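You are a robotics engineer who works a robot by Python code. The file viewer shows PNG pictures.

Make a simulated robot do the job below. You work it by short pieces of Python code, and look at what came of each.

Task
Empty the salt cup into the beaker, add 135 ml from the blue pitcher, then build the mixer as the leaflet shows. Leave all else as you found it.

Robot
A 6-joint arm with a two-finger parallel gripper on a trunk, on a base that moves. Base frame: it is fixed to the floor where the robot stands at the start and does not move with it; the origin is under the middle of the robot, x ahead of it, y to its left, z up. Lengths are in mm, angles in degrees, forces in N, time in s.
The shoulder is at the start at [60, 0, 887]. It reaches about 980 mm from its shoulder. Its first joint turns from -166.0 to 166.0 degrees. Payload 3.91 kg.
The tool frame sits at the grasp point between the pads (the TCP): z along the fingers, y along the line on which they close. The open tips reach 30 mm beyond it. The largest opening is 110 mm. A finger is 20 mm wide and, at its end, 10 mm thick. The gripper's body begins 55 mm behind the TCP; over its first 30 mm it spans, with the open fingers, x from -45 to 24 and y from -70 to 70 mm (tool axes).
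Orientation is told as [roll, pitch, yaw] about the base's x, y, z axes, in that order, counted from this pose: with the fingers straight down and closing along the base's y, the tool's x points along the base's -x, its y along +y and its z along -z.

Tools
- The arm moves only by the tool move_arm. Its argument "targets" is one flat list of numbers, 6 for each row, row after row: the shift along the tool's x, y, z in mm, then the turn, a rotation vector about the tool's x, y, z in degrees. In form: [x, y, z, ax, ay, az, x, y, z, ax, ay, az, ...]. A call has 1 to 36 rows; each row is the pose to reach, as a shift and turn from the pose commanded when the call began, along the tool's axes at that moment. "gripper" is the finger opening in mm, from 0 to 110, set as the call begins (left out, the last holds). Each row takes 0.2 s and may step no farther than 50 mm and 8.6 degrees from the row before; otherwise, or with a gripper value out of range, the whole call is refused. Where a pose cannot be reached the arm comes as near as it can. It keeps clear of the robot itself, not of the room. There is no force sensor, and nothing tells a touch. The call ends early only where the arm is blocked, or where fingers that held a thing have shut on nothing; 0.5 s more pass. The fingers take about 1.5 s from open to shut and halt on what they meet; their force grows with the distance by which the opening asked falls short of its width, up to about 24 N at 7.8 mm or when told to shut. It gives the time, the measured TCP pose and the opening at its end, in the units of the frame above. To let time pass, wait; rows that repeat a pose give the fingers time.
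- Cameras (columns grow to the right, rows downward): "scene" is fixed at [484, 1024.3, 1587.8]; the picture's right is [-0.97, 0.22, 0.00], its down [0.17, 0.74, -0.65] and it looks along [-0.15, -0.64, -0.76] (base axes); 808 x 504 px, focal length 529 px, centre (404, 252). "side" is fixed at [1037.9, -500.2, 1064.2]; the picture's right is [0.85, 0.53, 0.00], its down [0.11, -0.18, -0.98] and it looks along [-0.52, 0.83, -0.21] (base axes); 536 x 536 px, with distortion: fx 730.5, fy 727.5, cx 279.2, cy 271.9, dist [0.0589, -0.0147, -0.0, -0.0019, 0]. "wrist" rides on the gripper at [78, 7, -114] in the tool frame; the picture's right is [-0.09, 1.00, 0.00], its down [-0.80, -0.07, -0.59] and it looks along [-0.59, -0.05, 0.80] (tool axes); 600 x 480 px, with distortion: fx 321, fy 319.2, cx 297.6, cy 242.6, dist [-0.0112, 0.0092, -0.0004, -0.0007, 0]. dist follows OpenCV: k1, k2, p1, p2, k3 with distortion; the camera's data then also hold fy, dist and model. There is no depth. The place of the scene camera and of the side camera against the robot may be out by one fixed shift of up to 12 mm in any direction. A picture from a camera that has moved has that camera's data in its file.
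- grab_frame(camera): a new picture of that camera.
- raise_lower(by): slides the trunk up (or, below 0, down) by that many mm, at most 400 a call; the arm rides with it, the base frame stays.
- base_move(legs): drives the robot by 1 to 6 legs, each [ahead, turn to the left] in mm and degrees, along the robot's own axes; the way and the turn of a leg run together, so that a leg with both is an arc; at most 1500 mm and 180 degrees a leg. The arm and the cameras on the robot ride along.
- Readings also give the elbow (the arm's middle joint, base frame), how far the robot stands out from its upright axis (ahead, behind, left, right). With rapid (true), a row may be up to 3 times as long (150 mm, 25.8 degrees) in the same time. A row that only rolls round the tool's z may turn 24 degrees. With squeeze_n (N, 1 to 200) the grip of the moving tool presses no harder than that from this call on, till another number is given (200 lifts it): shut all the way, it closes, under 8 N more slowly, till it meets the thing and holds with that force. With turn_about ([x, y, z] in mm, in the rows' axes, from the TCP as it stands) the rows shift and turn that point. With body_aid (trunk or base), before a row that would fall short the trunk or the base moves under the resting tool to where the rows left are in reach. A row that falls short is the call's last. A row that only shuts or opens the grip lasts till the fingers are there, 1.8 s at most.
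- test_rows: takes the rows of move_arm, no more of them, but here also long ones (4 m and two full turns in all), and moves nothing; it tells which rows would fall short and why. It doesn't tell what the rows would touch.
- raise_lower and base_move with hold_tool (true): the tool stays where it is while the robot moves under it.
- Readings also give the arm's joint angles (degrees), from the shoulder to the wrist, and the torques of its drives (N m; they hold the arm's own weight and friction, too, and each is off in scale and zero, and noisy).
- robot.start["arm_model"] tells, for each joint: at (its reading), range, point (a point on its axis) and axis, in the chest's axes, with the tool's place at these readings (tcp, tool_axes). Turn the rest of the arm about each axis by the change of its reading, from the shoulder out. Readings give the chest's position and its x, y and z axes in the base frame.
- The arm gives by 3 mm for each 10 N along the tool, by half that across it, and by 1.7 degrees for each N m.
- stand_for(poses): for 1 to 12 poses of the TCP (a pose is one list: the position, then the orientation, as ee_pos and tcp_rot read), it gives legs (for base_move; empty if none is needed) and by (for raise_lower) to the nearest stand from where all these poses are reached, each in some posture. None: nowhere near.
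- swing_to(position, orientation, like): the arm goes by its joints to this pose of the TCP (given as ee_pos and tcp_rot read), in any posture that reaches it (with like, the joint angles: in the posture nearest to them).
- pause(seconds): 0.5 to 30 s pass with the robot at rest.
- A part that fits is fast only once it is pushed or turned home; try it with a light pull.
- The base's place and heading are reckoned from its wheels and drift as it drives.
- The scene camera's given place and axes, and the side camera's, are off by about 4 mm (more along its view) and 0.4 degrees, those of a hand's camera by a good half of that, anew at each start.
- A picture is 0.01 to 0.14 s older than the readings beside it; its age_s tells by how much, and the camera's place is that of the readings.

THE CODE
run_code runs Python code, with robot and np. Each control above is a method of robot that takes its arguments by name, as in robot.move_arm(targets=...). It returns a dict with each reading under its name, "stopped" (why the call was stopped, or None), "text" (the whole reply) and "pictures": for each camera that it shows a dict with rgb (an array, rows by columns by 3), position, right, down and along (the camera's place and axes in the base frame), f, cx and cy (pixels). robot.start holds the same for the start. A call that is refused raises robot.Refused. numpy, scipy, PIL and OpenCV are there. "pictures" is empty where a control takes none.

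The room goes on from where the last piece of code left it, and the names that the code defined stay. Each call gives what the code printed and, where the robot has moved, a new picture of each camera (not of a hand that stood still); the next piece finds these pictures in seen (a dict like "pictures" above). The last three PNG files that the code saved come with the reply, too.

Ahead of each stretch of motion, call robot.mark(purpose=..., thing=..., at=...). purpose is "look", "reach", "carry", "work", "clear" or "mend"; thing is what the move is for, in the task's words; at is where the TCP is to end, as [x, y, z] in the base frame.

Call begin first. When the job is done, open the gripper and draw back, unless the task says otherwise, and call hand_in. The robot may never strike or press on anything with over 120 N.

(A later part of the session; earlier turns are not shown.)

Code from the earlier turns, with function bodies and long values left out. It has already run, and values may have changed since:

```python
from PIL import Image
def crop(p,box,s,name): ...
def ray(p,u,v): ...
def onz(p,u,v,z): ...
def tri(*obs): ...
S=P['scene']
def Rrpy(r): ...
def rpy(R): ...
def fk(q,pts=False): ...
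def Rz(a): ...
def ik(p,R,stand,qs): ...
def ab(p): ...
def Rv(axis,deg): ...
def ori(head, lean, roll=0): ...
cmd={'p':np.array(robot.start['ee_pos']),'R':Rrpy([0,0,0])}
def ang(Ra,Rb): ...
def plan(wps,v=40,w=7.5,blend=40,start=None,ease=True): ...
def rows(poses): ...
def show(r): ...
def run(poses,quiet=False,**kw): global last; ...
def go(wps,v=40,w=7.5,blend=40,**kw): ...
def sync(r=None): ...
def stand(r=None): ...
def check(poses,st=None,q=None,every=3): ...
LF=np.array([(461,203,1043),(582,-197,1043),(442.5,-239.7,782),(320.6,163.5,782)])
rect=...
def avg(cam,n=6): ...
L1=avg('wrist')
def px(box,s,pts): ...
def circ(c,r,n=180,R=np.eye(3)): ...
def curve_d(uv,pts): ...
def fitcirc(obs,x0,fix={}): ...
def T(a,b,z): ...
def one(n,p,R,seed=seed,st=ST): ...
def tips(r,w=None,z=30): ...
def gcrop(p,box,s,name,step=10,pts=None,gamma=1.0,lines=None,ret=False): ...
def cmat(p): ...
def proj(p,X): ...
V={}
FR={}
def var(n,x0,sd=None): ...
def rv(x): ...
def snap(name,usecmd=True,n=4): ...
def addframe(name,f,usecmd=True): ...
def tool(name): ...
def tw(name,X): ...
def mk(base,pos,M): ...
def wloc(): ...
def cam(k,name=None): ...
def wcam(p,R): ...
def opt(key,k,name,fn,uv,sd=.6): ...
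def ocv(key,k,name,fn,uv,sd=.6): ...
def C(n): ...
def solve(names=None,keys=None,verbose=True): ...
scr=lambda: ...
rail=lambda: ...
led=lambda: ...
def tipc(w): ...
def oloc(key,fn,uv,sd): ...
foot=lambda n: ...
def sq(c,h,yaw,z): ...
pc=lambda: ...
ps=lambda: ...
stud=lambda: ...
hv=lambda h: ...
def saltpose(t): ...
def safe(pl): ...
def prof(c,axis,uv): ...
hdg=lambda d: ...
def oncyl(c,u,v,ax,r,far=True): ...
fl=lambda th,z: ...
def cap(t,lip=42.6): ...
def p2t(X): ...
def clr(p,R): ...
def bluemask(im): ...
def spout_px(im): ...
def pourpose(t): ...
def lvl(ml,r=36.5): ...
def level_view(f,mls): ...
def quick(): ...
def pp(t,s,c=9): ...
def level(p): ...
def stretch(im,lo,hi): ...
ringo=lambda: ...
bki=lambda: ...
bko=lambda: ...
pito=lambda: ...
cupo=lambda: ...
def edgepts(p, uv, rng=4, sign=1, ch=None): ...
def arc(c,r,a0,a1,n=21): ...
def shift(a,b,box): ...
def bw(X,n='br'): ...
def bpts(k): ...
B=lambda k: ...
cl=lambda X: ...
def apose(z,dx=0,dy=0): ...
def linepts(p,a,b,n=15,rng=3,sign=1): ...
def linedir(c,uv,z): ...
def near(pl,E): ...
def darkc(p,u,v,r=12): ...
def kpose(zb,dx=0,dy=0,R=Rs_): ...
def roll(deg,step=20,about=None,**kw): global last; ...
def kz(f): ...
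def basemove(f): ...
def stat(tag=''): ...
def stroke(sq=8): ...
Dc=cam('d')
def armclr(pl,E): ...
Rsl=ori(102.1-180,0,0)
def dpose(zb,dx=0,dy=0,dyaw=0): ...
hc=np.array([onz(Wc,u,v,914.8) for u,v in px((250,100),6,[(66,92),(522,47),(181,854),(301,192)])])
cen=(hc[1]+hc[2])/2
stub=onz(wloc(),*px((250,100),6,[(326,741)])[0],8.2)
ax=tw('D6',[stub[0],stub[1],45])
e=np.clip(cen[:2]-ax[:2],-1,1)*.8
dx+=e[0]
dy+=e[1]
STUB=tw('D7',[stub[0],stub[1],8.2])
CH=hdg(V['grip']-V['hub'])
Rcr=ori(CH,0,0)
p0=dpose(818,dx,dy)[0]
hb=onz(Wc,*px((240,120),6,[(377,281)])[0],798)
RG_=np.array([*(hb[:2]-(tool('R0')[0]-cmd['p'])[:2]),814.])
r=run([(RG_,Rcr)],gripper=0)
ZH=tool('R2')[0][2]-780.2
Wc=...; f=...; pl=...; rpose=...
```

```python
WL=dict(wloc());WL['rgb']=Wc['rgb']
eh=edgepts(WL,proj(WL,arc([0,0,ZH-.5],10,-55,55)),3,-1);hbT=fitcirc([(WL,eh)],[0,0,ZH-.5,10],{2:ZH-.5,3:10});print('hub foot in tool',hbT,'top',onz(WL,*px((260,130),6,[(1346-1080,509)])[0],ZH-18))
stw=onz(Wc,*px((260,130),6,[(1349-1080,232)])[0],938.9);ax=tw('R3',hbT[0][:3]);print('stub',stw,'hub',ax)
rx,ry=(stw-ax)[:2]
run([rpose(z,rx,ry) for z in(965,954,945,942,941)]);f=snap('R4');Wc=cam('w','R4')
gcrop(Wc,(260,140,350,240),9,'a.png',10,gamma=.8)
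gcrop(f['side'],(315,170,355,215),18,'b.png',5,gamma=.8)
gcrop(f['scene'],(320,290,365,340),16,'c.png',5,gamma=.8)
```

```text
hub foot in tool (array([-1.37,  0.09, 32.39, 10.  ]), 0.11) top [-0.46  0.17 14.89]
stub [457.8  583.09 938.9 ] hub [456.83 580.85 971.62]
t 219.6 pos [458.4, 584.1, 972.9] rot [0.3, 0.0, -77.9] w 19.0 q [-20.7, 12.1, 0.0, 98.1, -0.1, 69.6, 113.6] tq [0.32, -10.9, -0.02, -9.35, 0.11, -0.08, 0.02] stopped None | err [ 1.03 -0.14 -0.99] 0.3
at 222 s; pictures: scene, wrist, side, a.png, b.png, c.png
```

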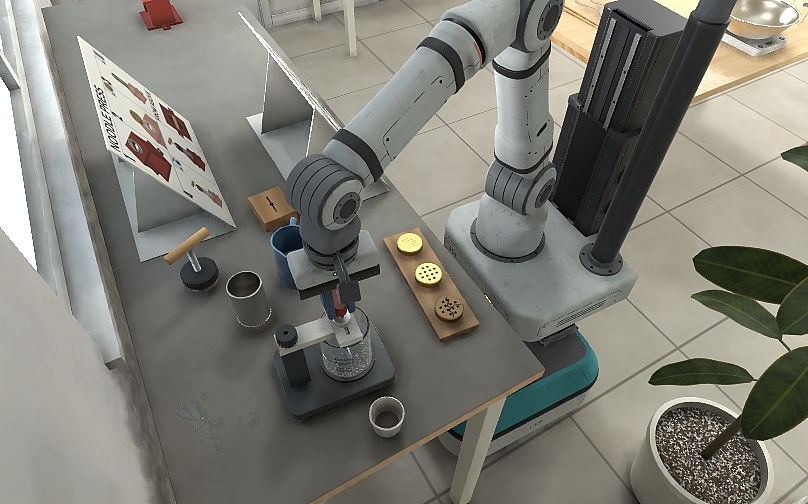

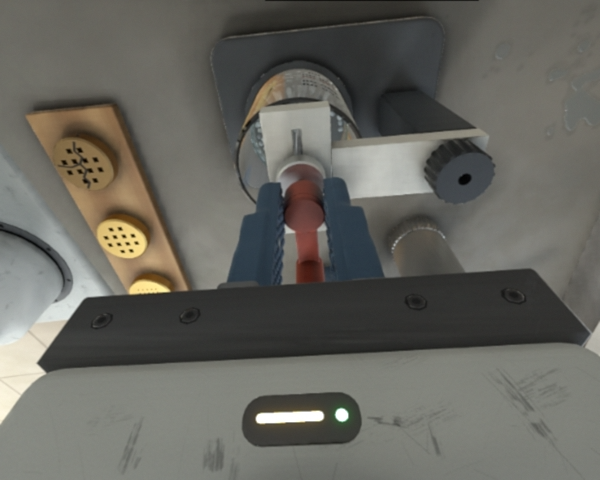

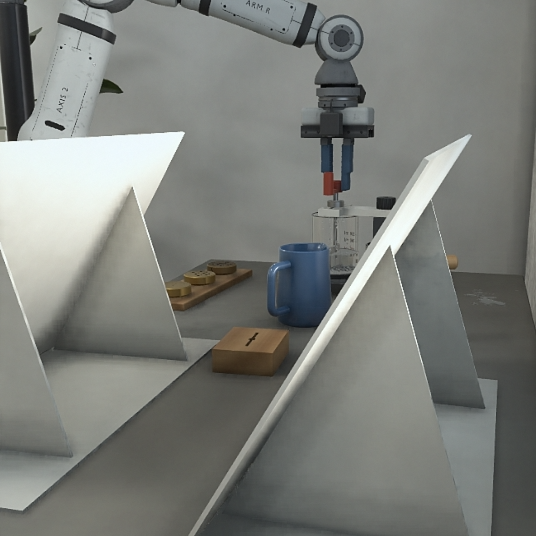

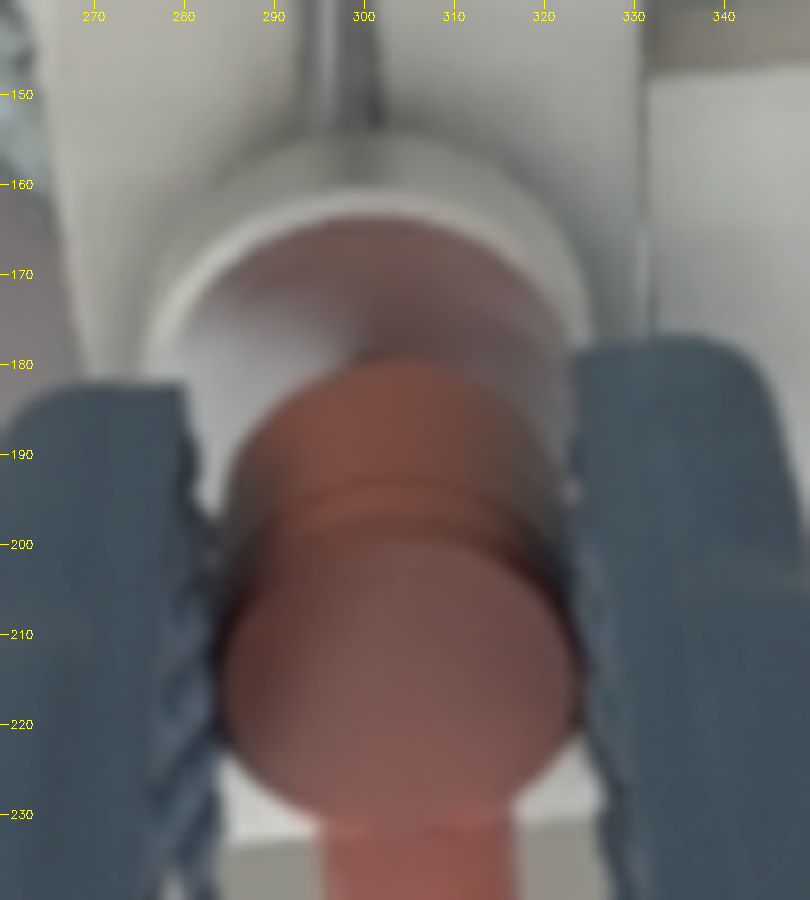

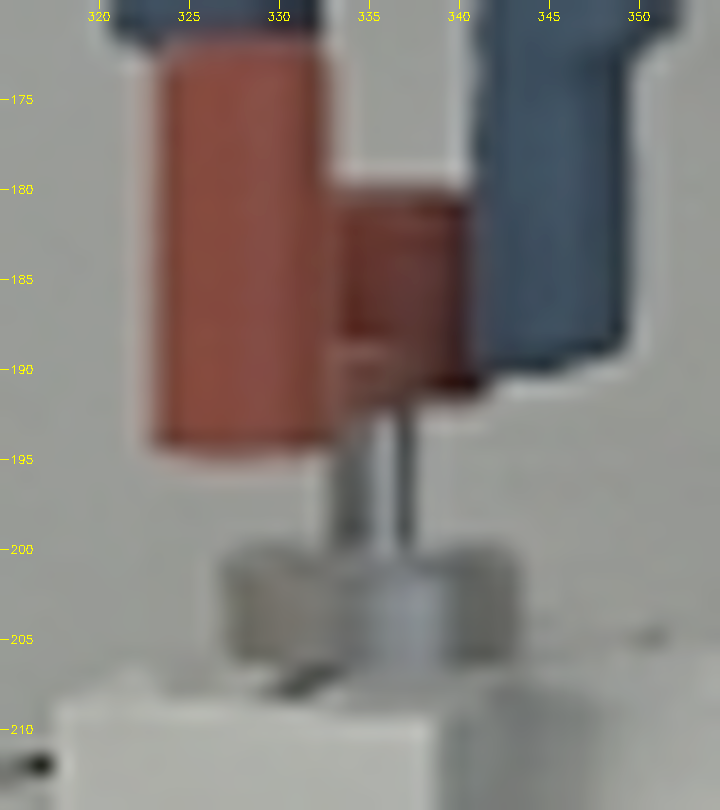

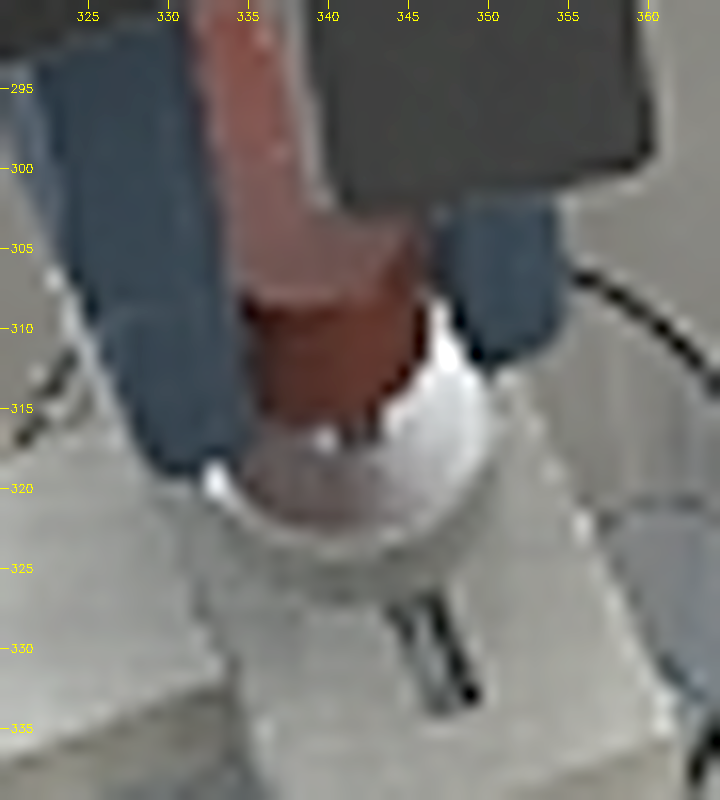

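```python
fl_=fitcirc([(wloc(),px((250,100),6,[(325,500),(250,516),(195,560),(400,515),(455,555)]))],[-.9,0,22.3,12.7],{0:stub[0],2:22.3})[0];print('collar flat',fl_)
co=fitcirc([(Wc,px((260,140),9,[(370,213),(290,228),(225,270),(178,335),(450,228),(515,272),(562,335)]))],[457,582,924.7,fl_[3]],{2:924.7,3:fl_[3]});ax=tw('R4',[-.9,.1,ZH]);print(co,ax)
e=co[0][:2]-ax[:2];print(e);rx+=e[0];ry+=e[1]
robot.mark(purpose='work',thing='red crank',at=rpose(925)[0].tolist())
run([rpose(z,rx,ry) for z in(940.8,940,938.5,937,935.5)])
def rstat():
    f={c:avg(c,2) for c in('side','wrist')};z=tw('R4',[0,0,ZH])[2]-1.635*shift(FR['R4']['side'],f['side'],(296,88,378,142))[1];s=shift(FR['R4']['wrist'],f['wrist'],(290,205,322,280))
    print('hub underside %.1f'%z,'cmd %.1f'%(cmd['p'][2]-ZH),'in hand',s)
    gcrop(f['wrist'],(260,140,350,290),6,'a.png',10,gamma=.8);gcrop(f['side'],(310,170,360,220),16,'b.png',5,gamma=.8);return z,s,f
z,s,f=rstat()
if z<936 and abs(s).max()<1:
    run([rpose(z,rx,ry) for z in(933,930.5,928,926,924.5)]);z,s,f=rstat()
```

```text
collar flat [-0.92  0.22 22.3  12.93]
(array([457.11, 581.47, 924.7 ,  12.93]), 0.28) [458.09 583.17 940.52]
[-0.98 -1.7 ]
t 223.1 pos [457.7, 581.5, 967.7] rot [0.3, 0.0, -77.9] w 19.0 q [-20.5, 12.1, 0.0, 99.0, -0.1, 68.8, 113.5] tq [0.21, -11.05, -0.09, -9.63, -0.26, -0.01, 0.07] stopped None | err [ 1.31 -1.04 -0.69] 0.3
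hub underside 934.8 cmd 935.5 in hand [0.11 0.47]
t 225.6 pos [456.9, 582.5, 960.6] rot [0.4, 0.0, -77.9] w 19.0 q [-20.6, 12.4, 0.0, 99.9, -0.1, 67.5, 113.6] tq [0.7, -8.23, 0.16, -6.71, 0.05, 0.1, -0.01] stopped None | err [ 0.51 -0.04  3.21] 0.4
hub underside 926.4 cmd 924.5 in hand [0.2 0.6]
at 227 s; pictures: scene, wrist, side, a.png, b.png
```

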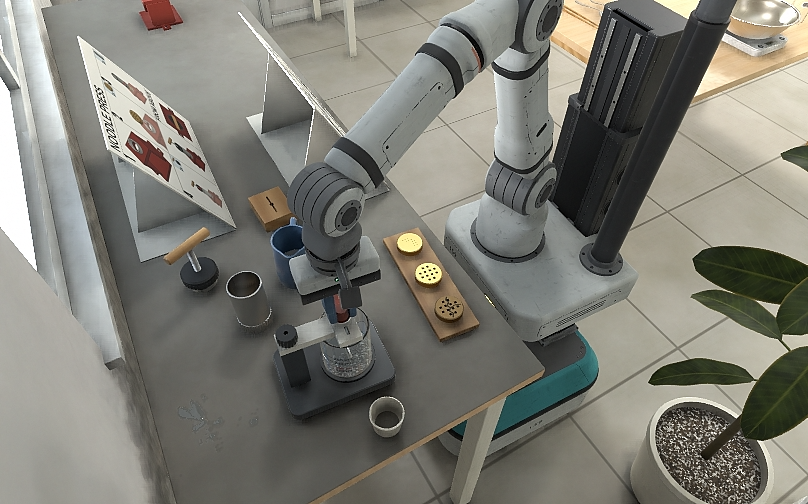

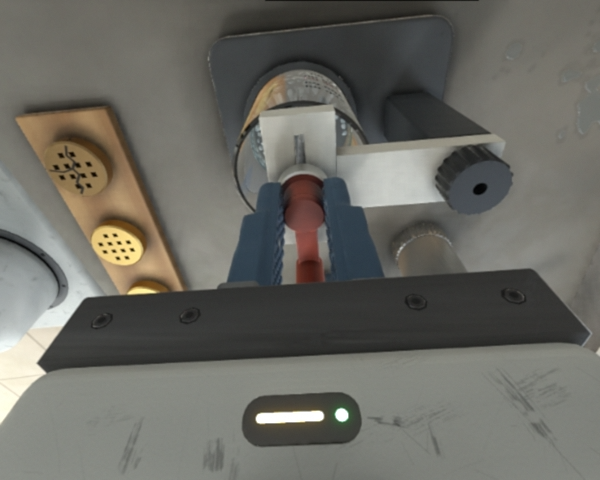

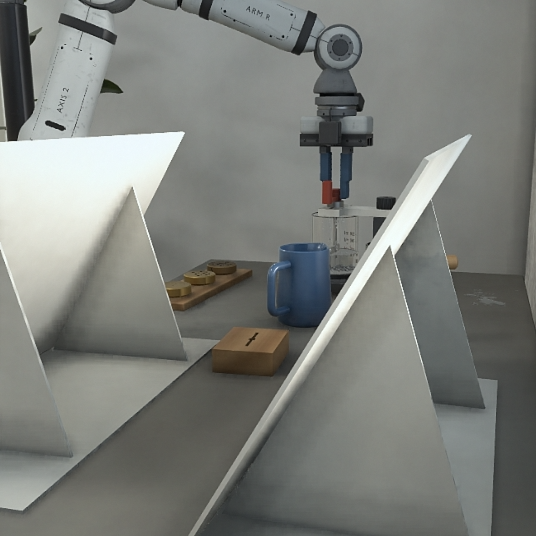

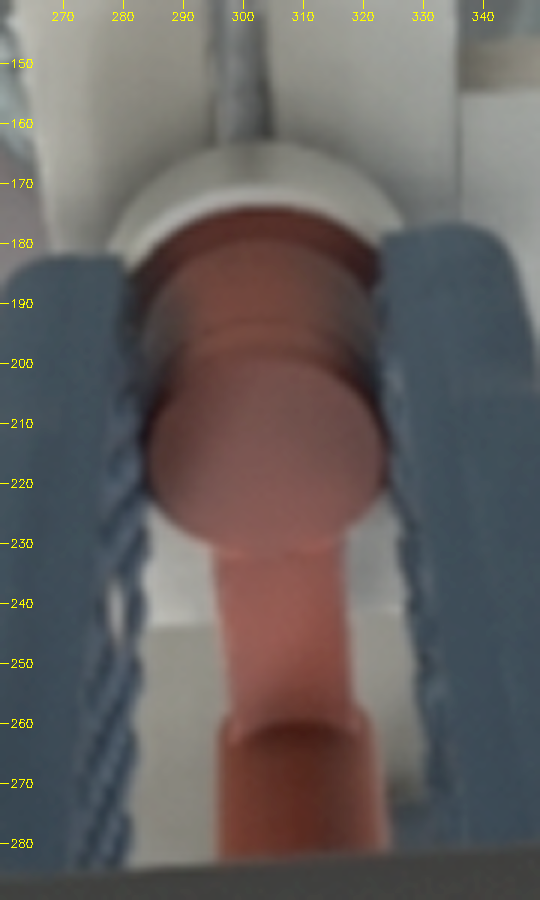

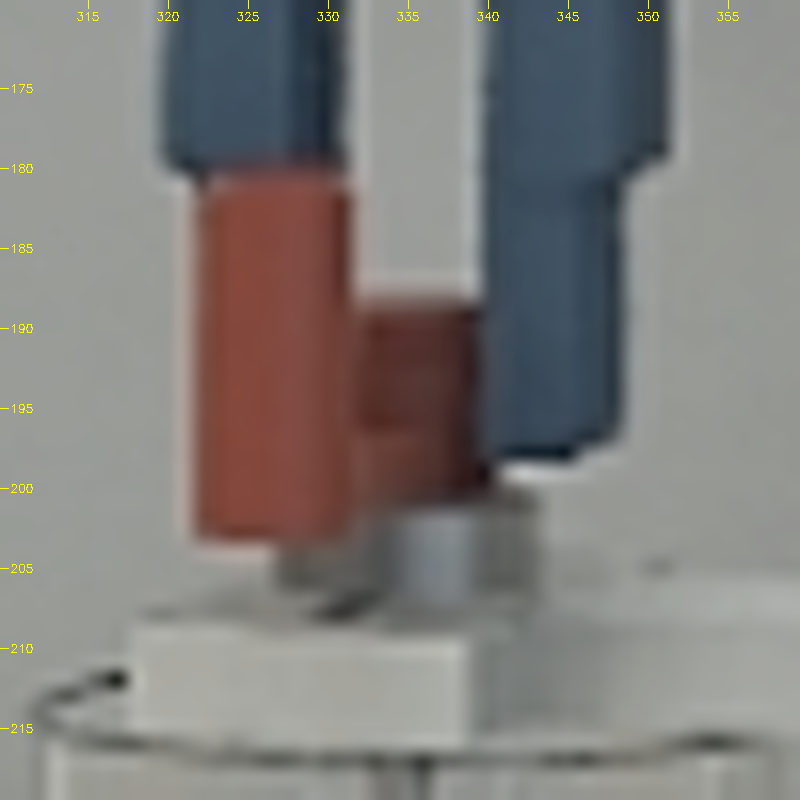

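```python
f9=f
run([rpose(z,rx,ry) for z in(923,921.5,920.5)]);z,s,f=rstat()
print('head',shift(f9['side'],f['side'],(316,207,345,219)),'crank',shift(f9['side'],f['side'],(320,176,341,198)))
```

```text
t 227.4 pos [456.8, 582.4, 960.5] rot [0.3, 0.1, -77.9] w 19.0 q [-20.6, 12.4, 0.0, 99.9, -0.2, 67.3, 113.6] tq [-0.59, -6.71, -0.26, -2.54, 0.6, 0.36, 0.05] stopped None | err [ 0.41 -0.14  7.11] 0.32
hub underside 926.3 cmd 920.5 in hand [0.19 0.6 ]
head [-0.02  0.02] crank [-0.08  0.  ]
at 229 s; pictures: scene, wrist, side, a.png, b.png
```

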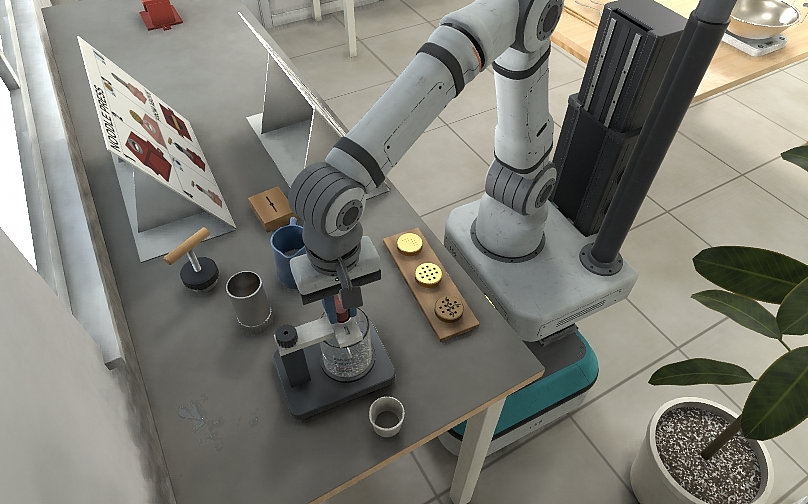

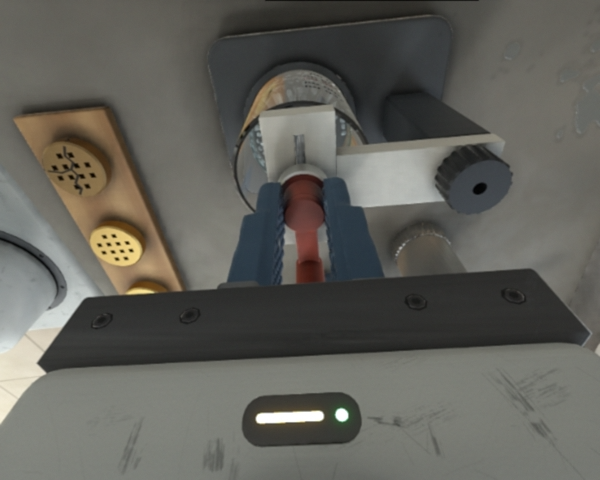

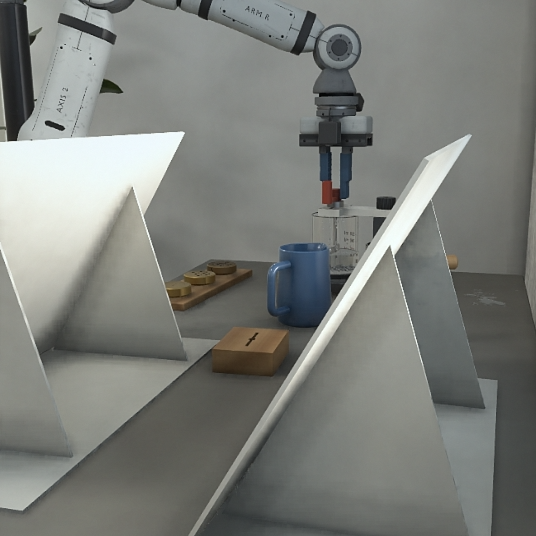

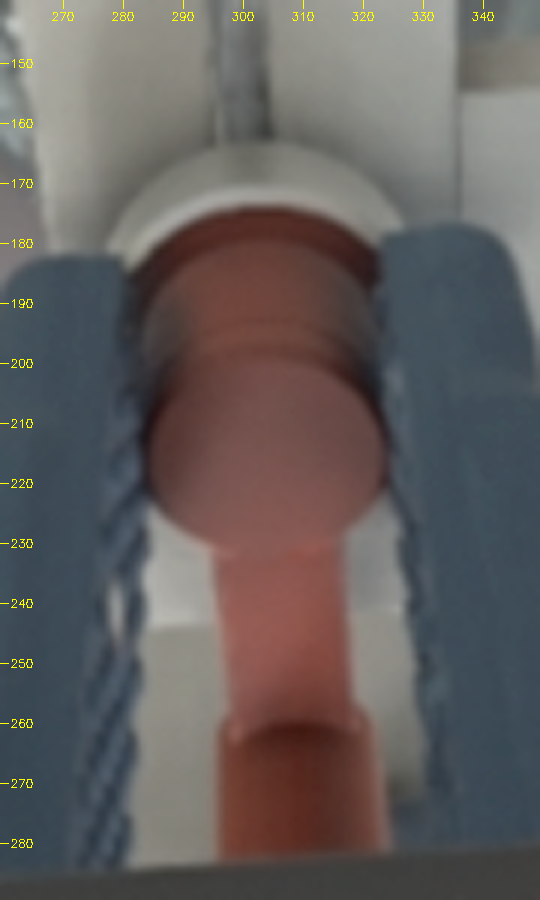

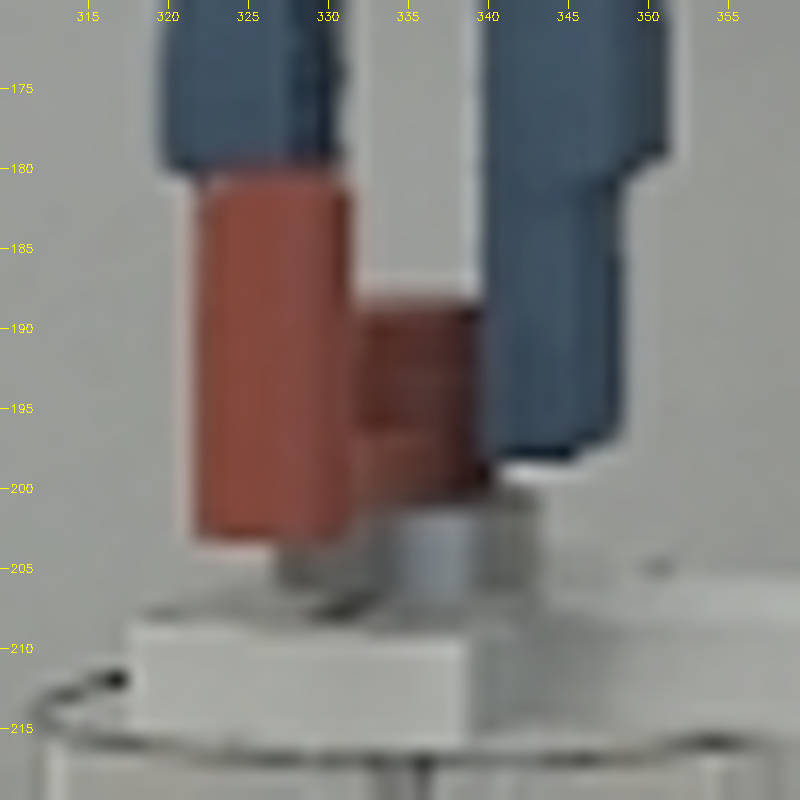

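```python
f22=f
run([rpose(z,rx,ry) for z in(925,928,931)]);z,s,f=rstat()
print('collar in hand',shift(f22['wrist'],f['wrist'],(288,166,318,178)),'collar side',shift(f22['side'],f['side'],(334,199,346,205)),'head',shift(f22['side'],f['side'],(316,209,345,219)))
Image.fromarray(np.hstack([gcrop(x['side'],(315,175,355,265),11,None,10,gamma=.8,ret=True) for x in(f22,f)])).save('b.png')
Image.fromarray(np.hstack([gcrop(x['wrist'],(260,100,350,240),6,None,10,gamma=.8,ret=True) for x in(f22,f)])).save('a.png')
```

```text
t 230.8 pos [457.3, 582.2, 962.3] rot [0.3, -0.1, -77.9] w 19.0 q [-20.6, 12.2, 0.0, 99.6, -0.1, 68.0, 113.6] tq [0.33, -12.06, 0.11, -10.18, 0.06, 0.06, 0.03] stopped None | err [ 0.91 -0.34 -1.59] 0.32
hub underside 929.0 cmd 931.0 in hand [0.3  0.64]
collar in hand [-0.   -0.17] collar side [ 0.14 -1.41] head [ 0.02 -0.02]
at 232 s; pictures: scene, wrist, side, b.png, a.png
```

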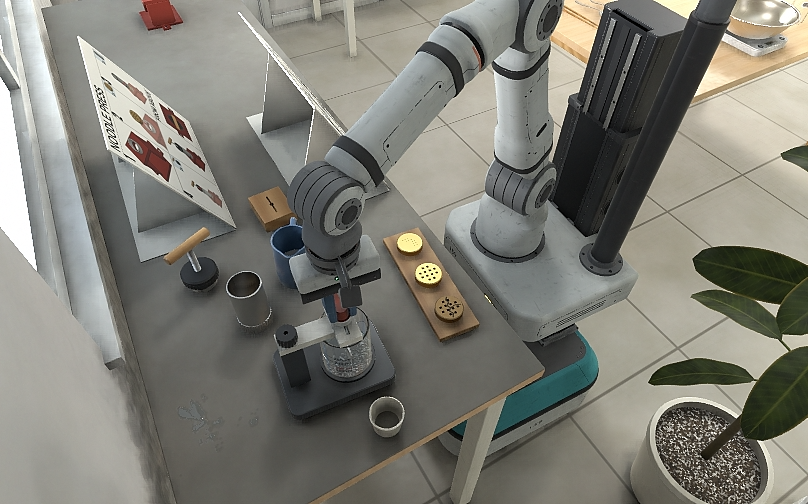

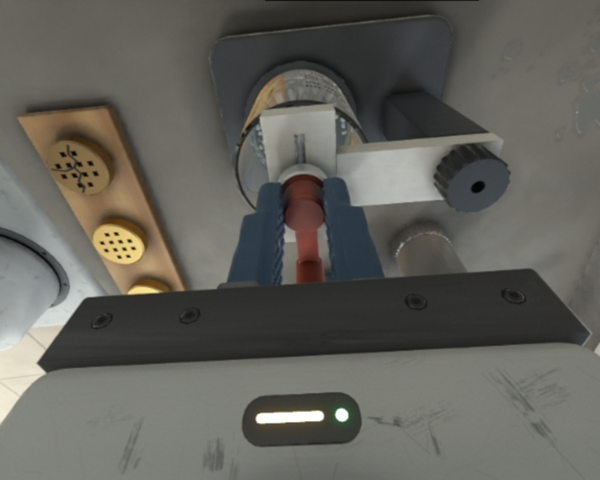

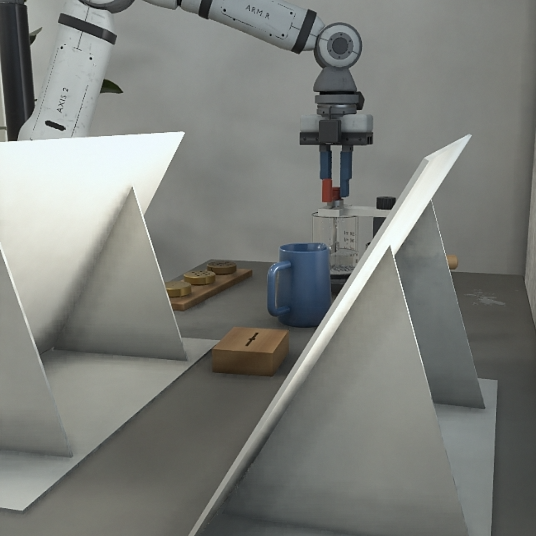

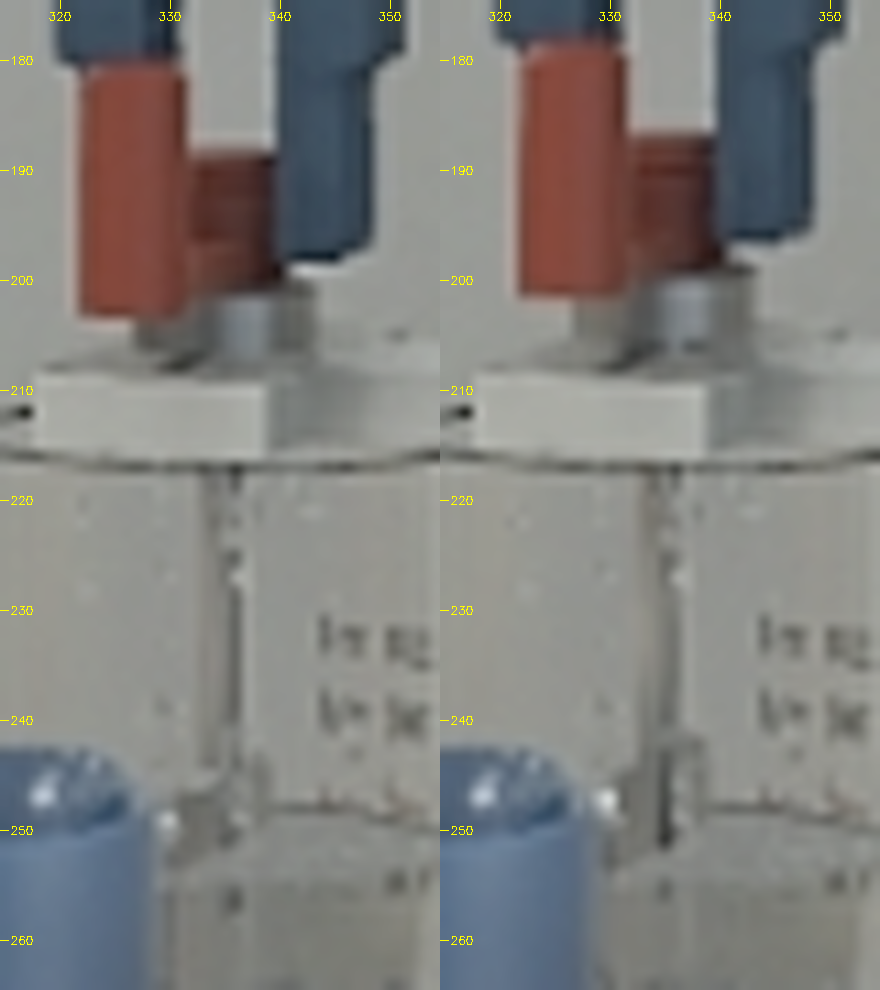

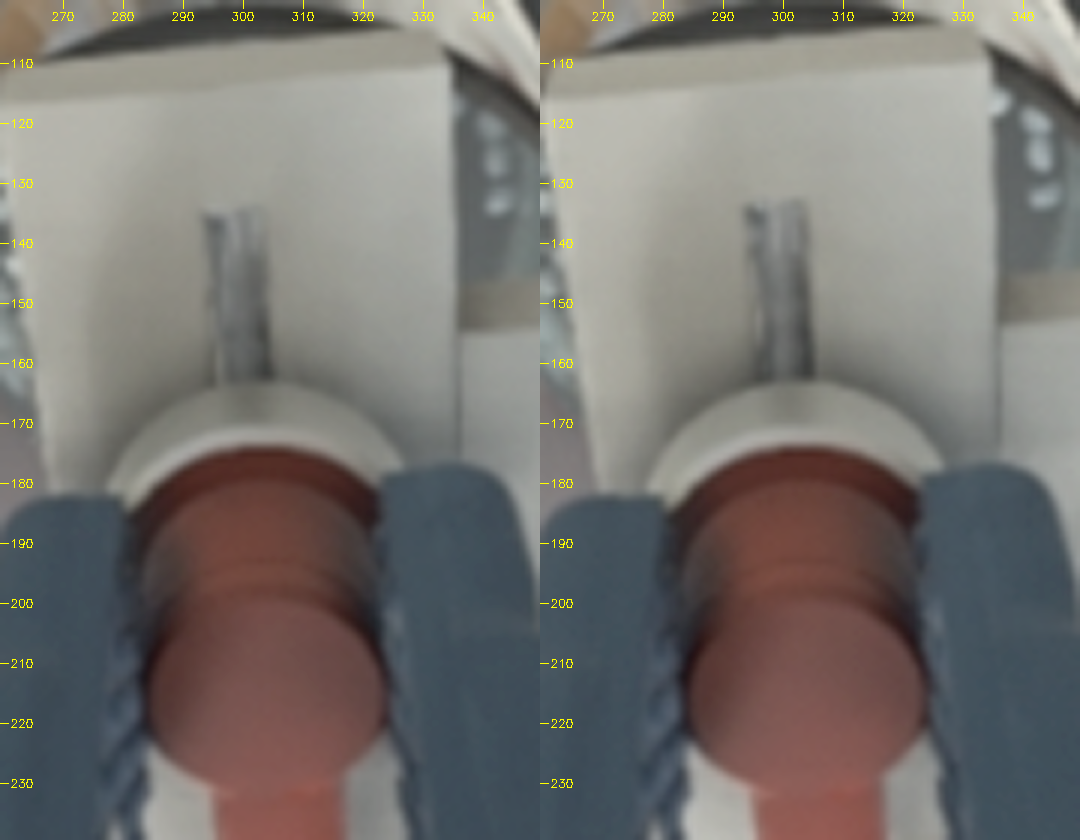

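```python
run([rpose(z,rx,ry) for z in(928,925.5)]);z,s,f=rstat()
if z<926.8:
    p0=rpose(926.5,rx,ry)[0];END=np.array([385,545,1075.])
    robot.mark(purpose='clear',thing='red crank',at=END.tolist())
    run([(p0,Rsl)],gripper=36)
    pl=plan([(p0+[0,0,70],Rsl),(END,Rsl)],v=32,blend=25);safe(pl)
    run(pl,gripper=90);f=snap('END')
    gcrop(f['side'],(295,165,405,295),8,'a.png',20,gamma=.8,lines=[proj(Dc,circ([*V['ring'][:2],784.6+135/4.18+22.3],36.5))])
    gcrop(f['scene'],(165,280,425,460),5,'b.png',20,gamma=.8)
    d=np.abs(f['scene']['rgb'].astype(int)-S['rgb']).max(2);Image.fromarray(np.clip(d*3,0,255).astype(np.uint8)).save('c.png')
    for n,b in dict(cup=(366,392,408,440),pitcher=(268,250,320,292),tube=(224,268,275,330),block=(245,205,268,232),plunger=(160,225,222,295),leaflet=(300,185,345,222),board=(425,295,482,342),base=(280,400,312,424)).items(): print(n,shift(S,f['scene'],b))
    print('hub after release',shift(f22['side'],f['side'],(321,192,339,208)))
```

```text
t 233.5 pos [455.8, 582.7, 959.6] rot [0.4, -0.1, -77.9] w 19.0 q [-20.7, 12.3, 0.0, 100.0, -0.2, 67.4, 113.7] tq [-0.38, -10.55, -0.2, -7.67, 0.36, 0.23, 0.04] stopped None | err [-0.59  0.16  1.21] 0.41
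hub underside 926.3 cmd 925.5 in hand [0.17 0.66]
t 235.0 pos [456.4, 583.2, 958.3] rot [0.4, -0.1, -77.9] w 36.1 q [-20.7, 12.3, 0.0, 100.0, -0.1, 67.4, 113.7] tq [0.29, -11.78, 0.07, -9.79, 0.08, 0.1, 0.0] stopped None | err [ 0.01  0.66 -1.09] 0.41
t 237.2 pos [384.5, 544.5, 1074.0] rot [0.4, 0.1, -77.9] w 90.2 q [-22.2, -1.7, 0.0, 98.8, -0.2, 82.5, 115.1] tq [0.21, -7.42, 0.46, -9.96, 0.2, 0.08, 0.04] stopped None | err [-0.5 -0.5 -1. ] 0.41
cup [-0.7   0.46]
pitcher [-0.09 -0.13]
tube [ 0.08 -0.06]
block [ 0.09 -0.13]
plunger [0.09 0.  ]
leaflet [-0.28  0.67]
board [0.09 0.  ]
base [ 0.15 -0.17]
hub after release [-0.13 -0.11]
at 237 s; pictures: scene, wrist, side, a.png, b.png, c.png
```

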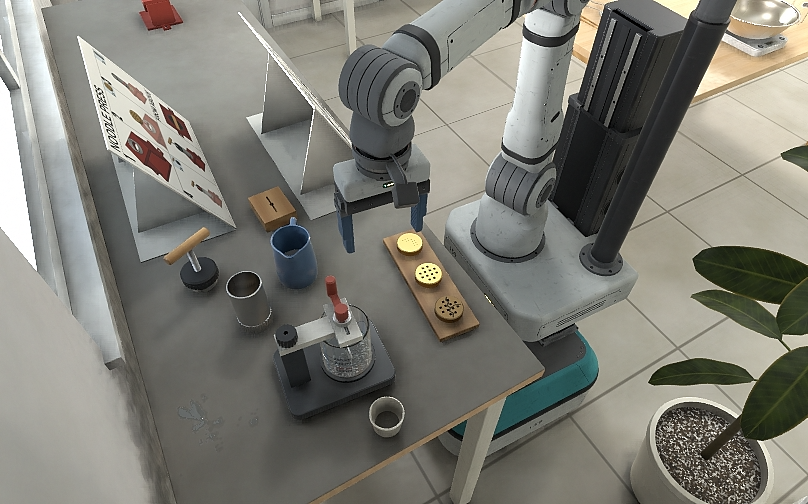

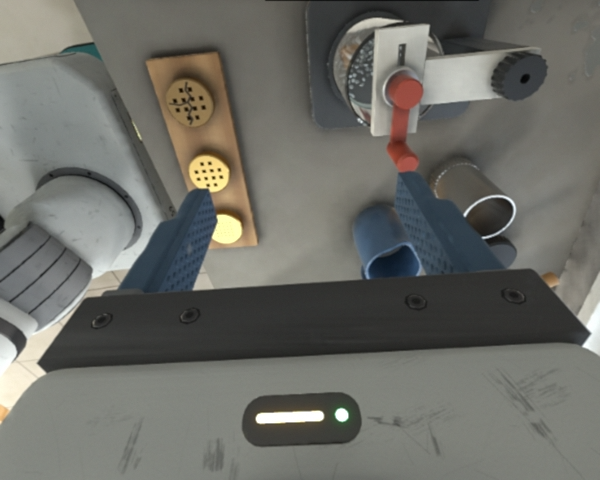

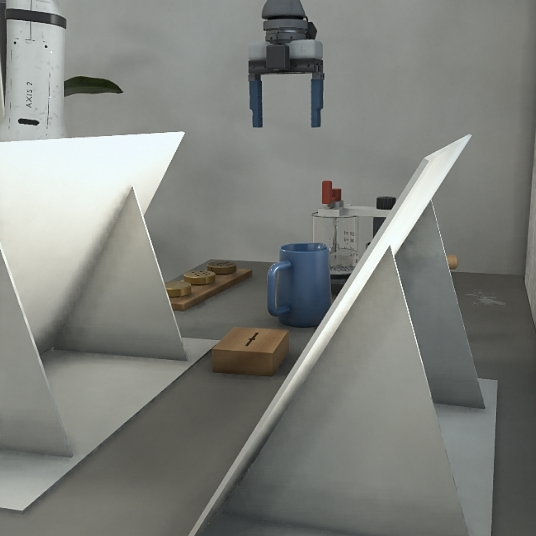

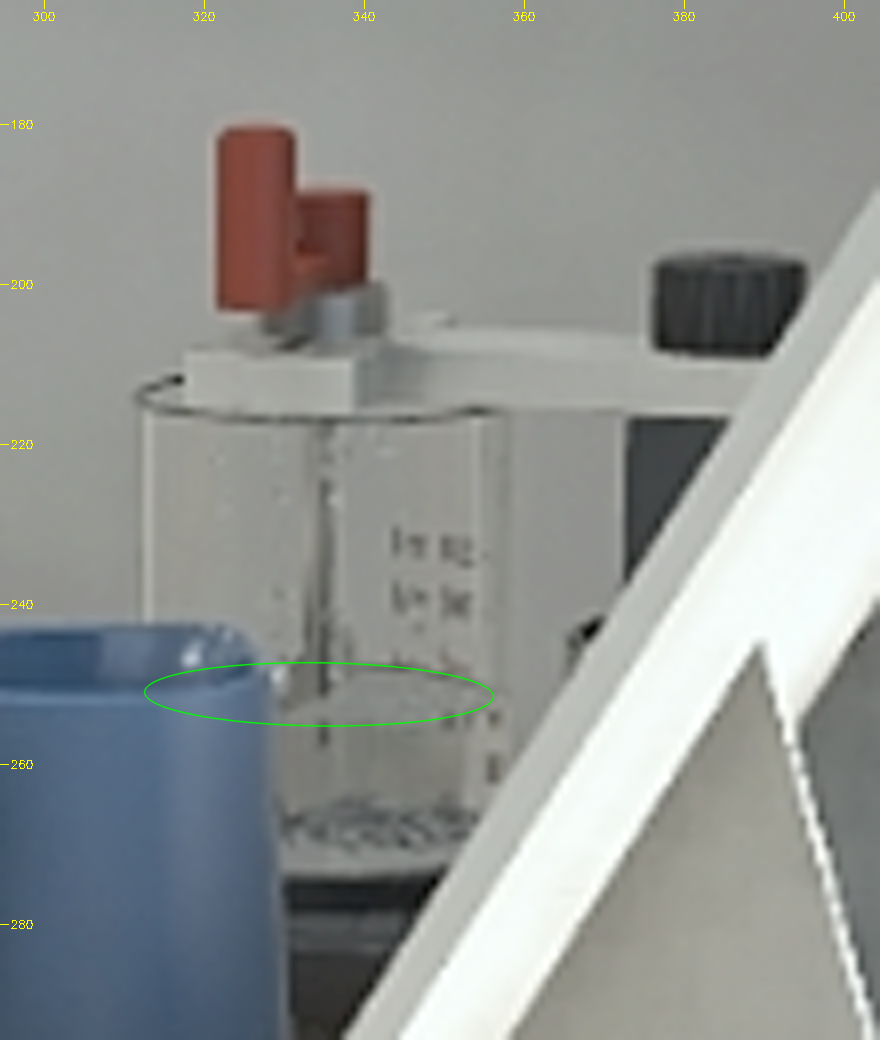

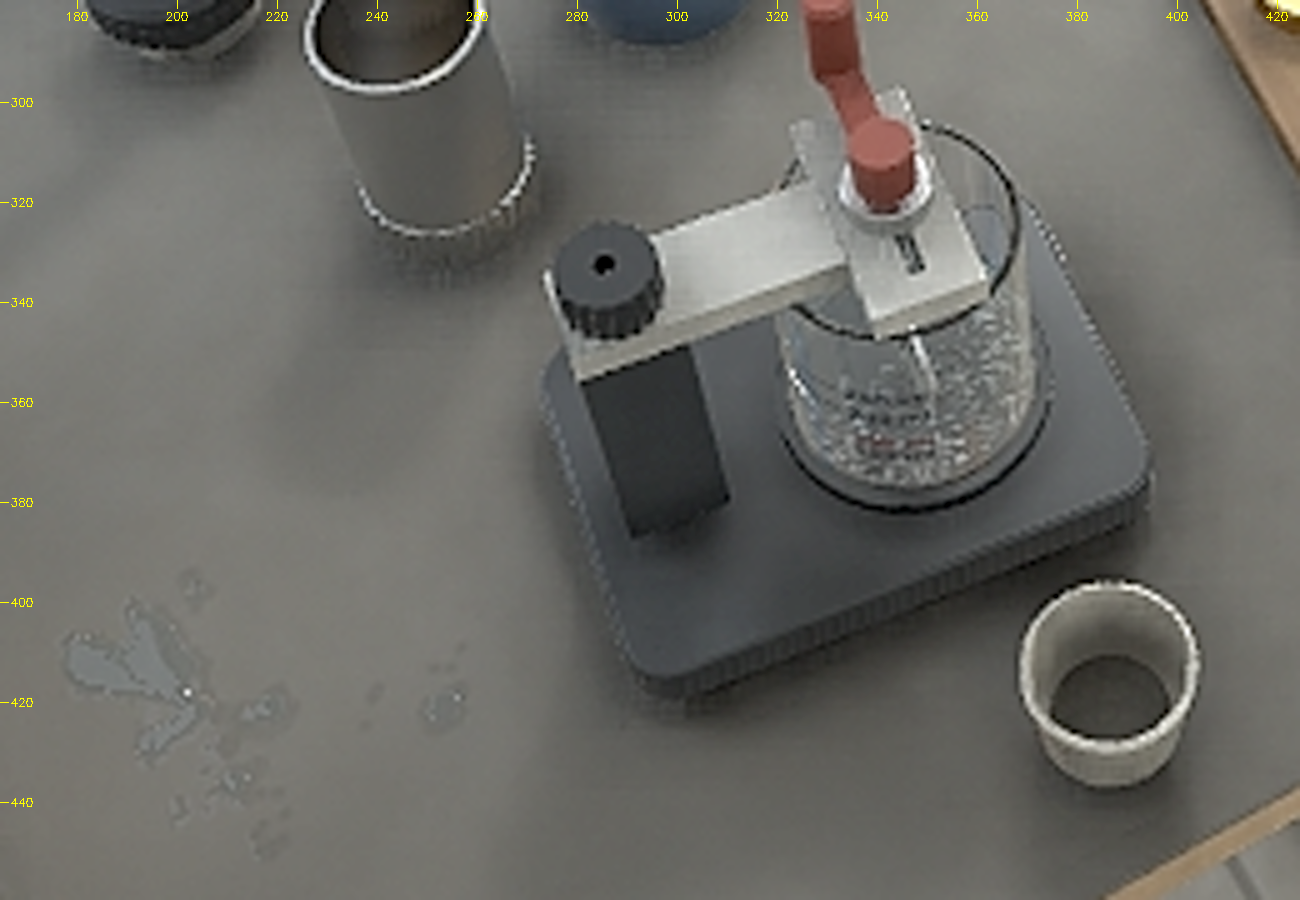

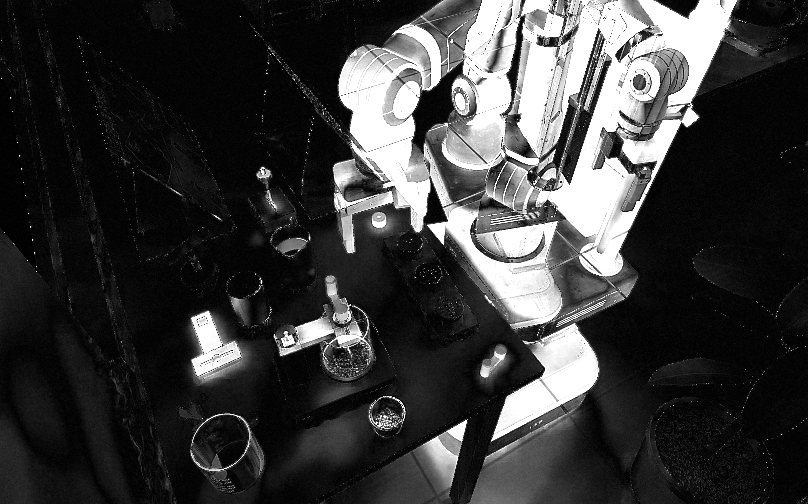

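Request:
hand_in()

```text
Handed in.
```

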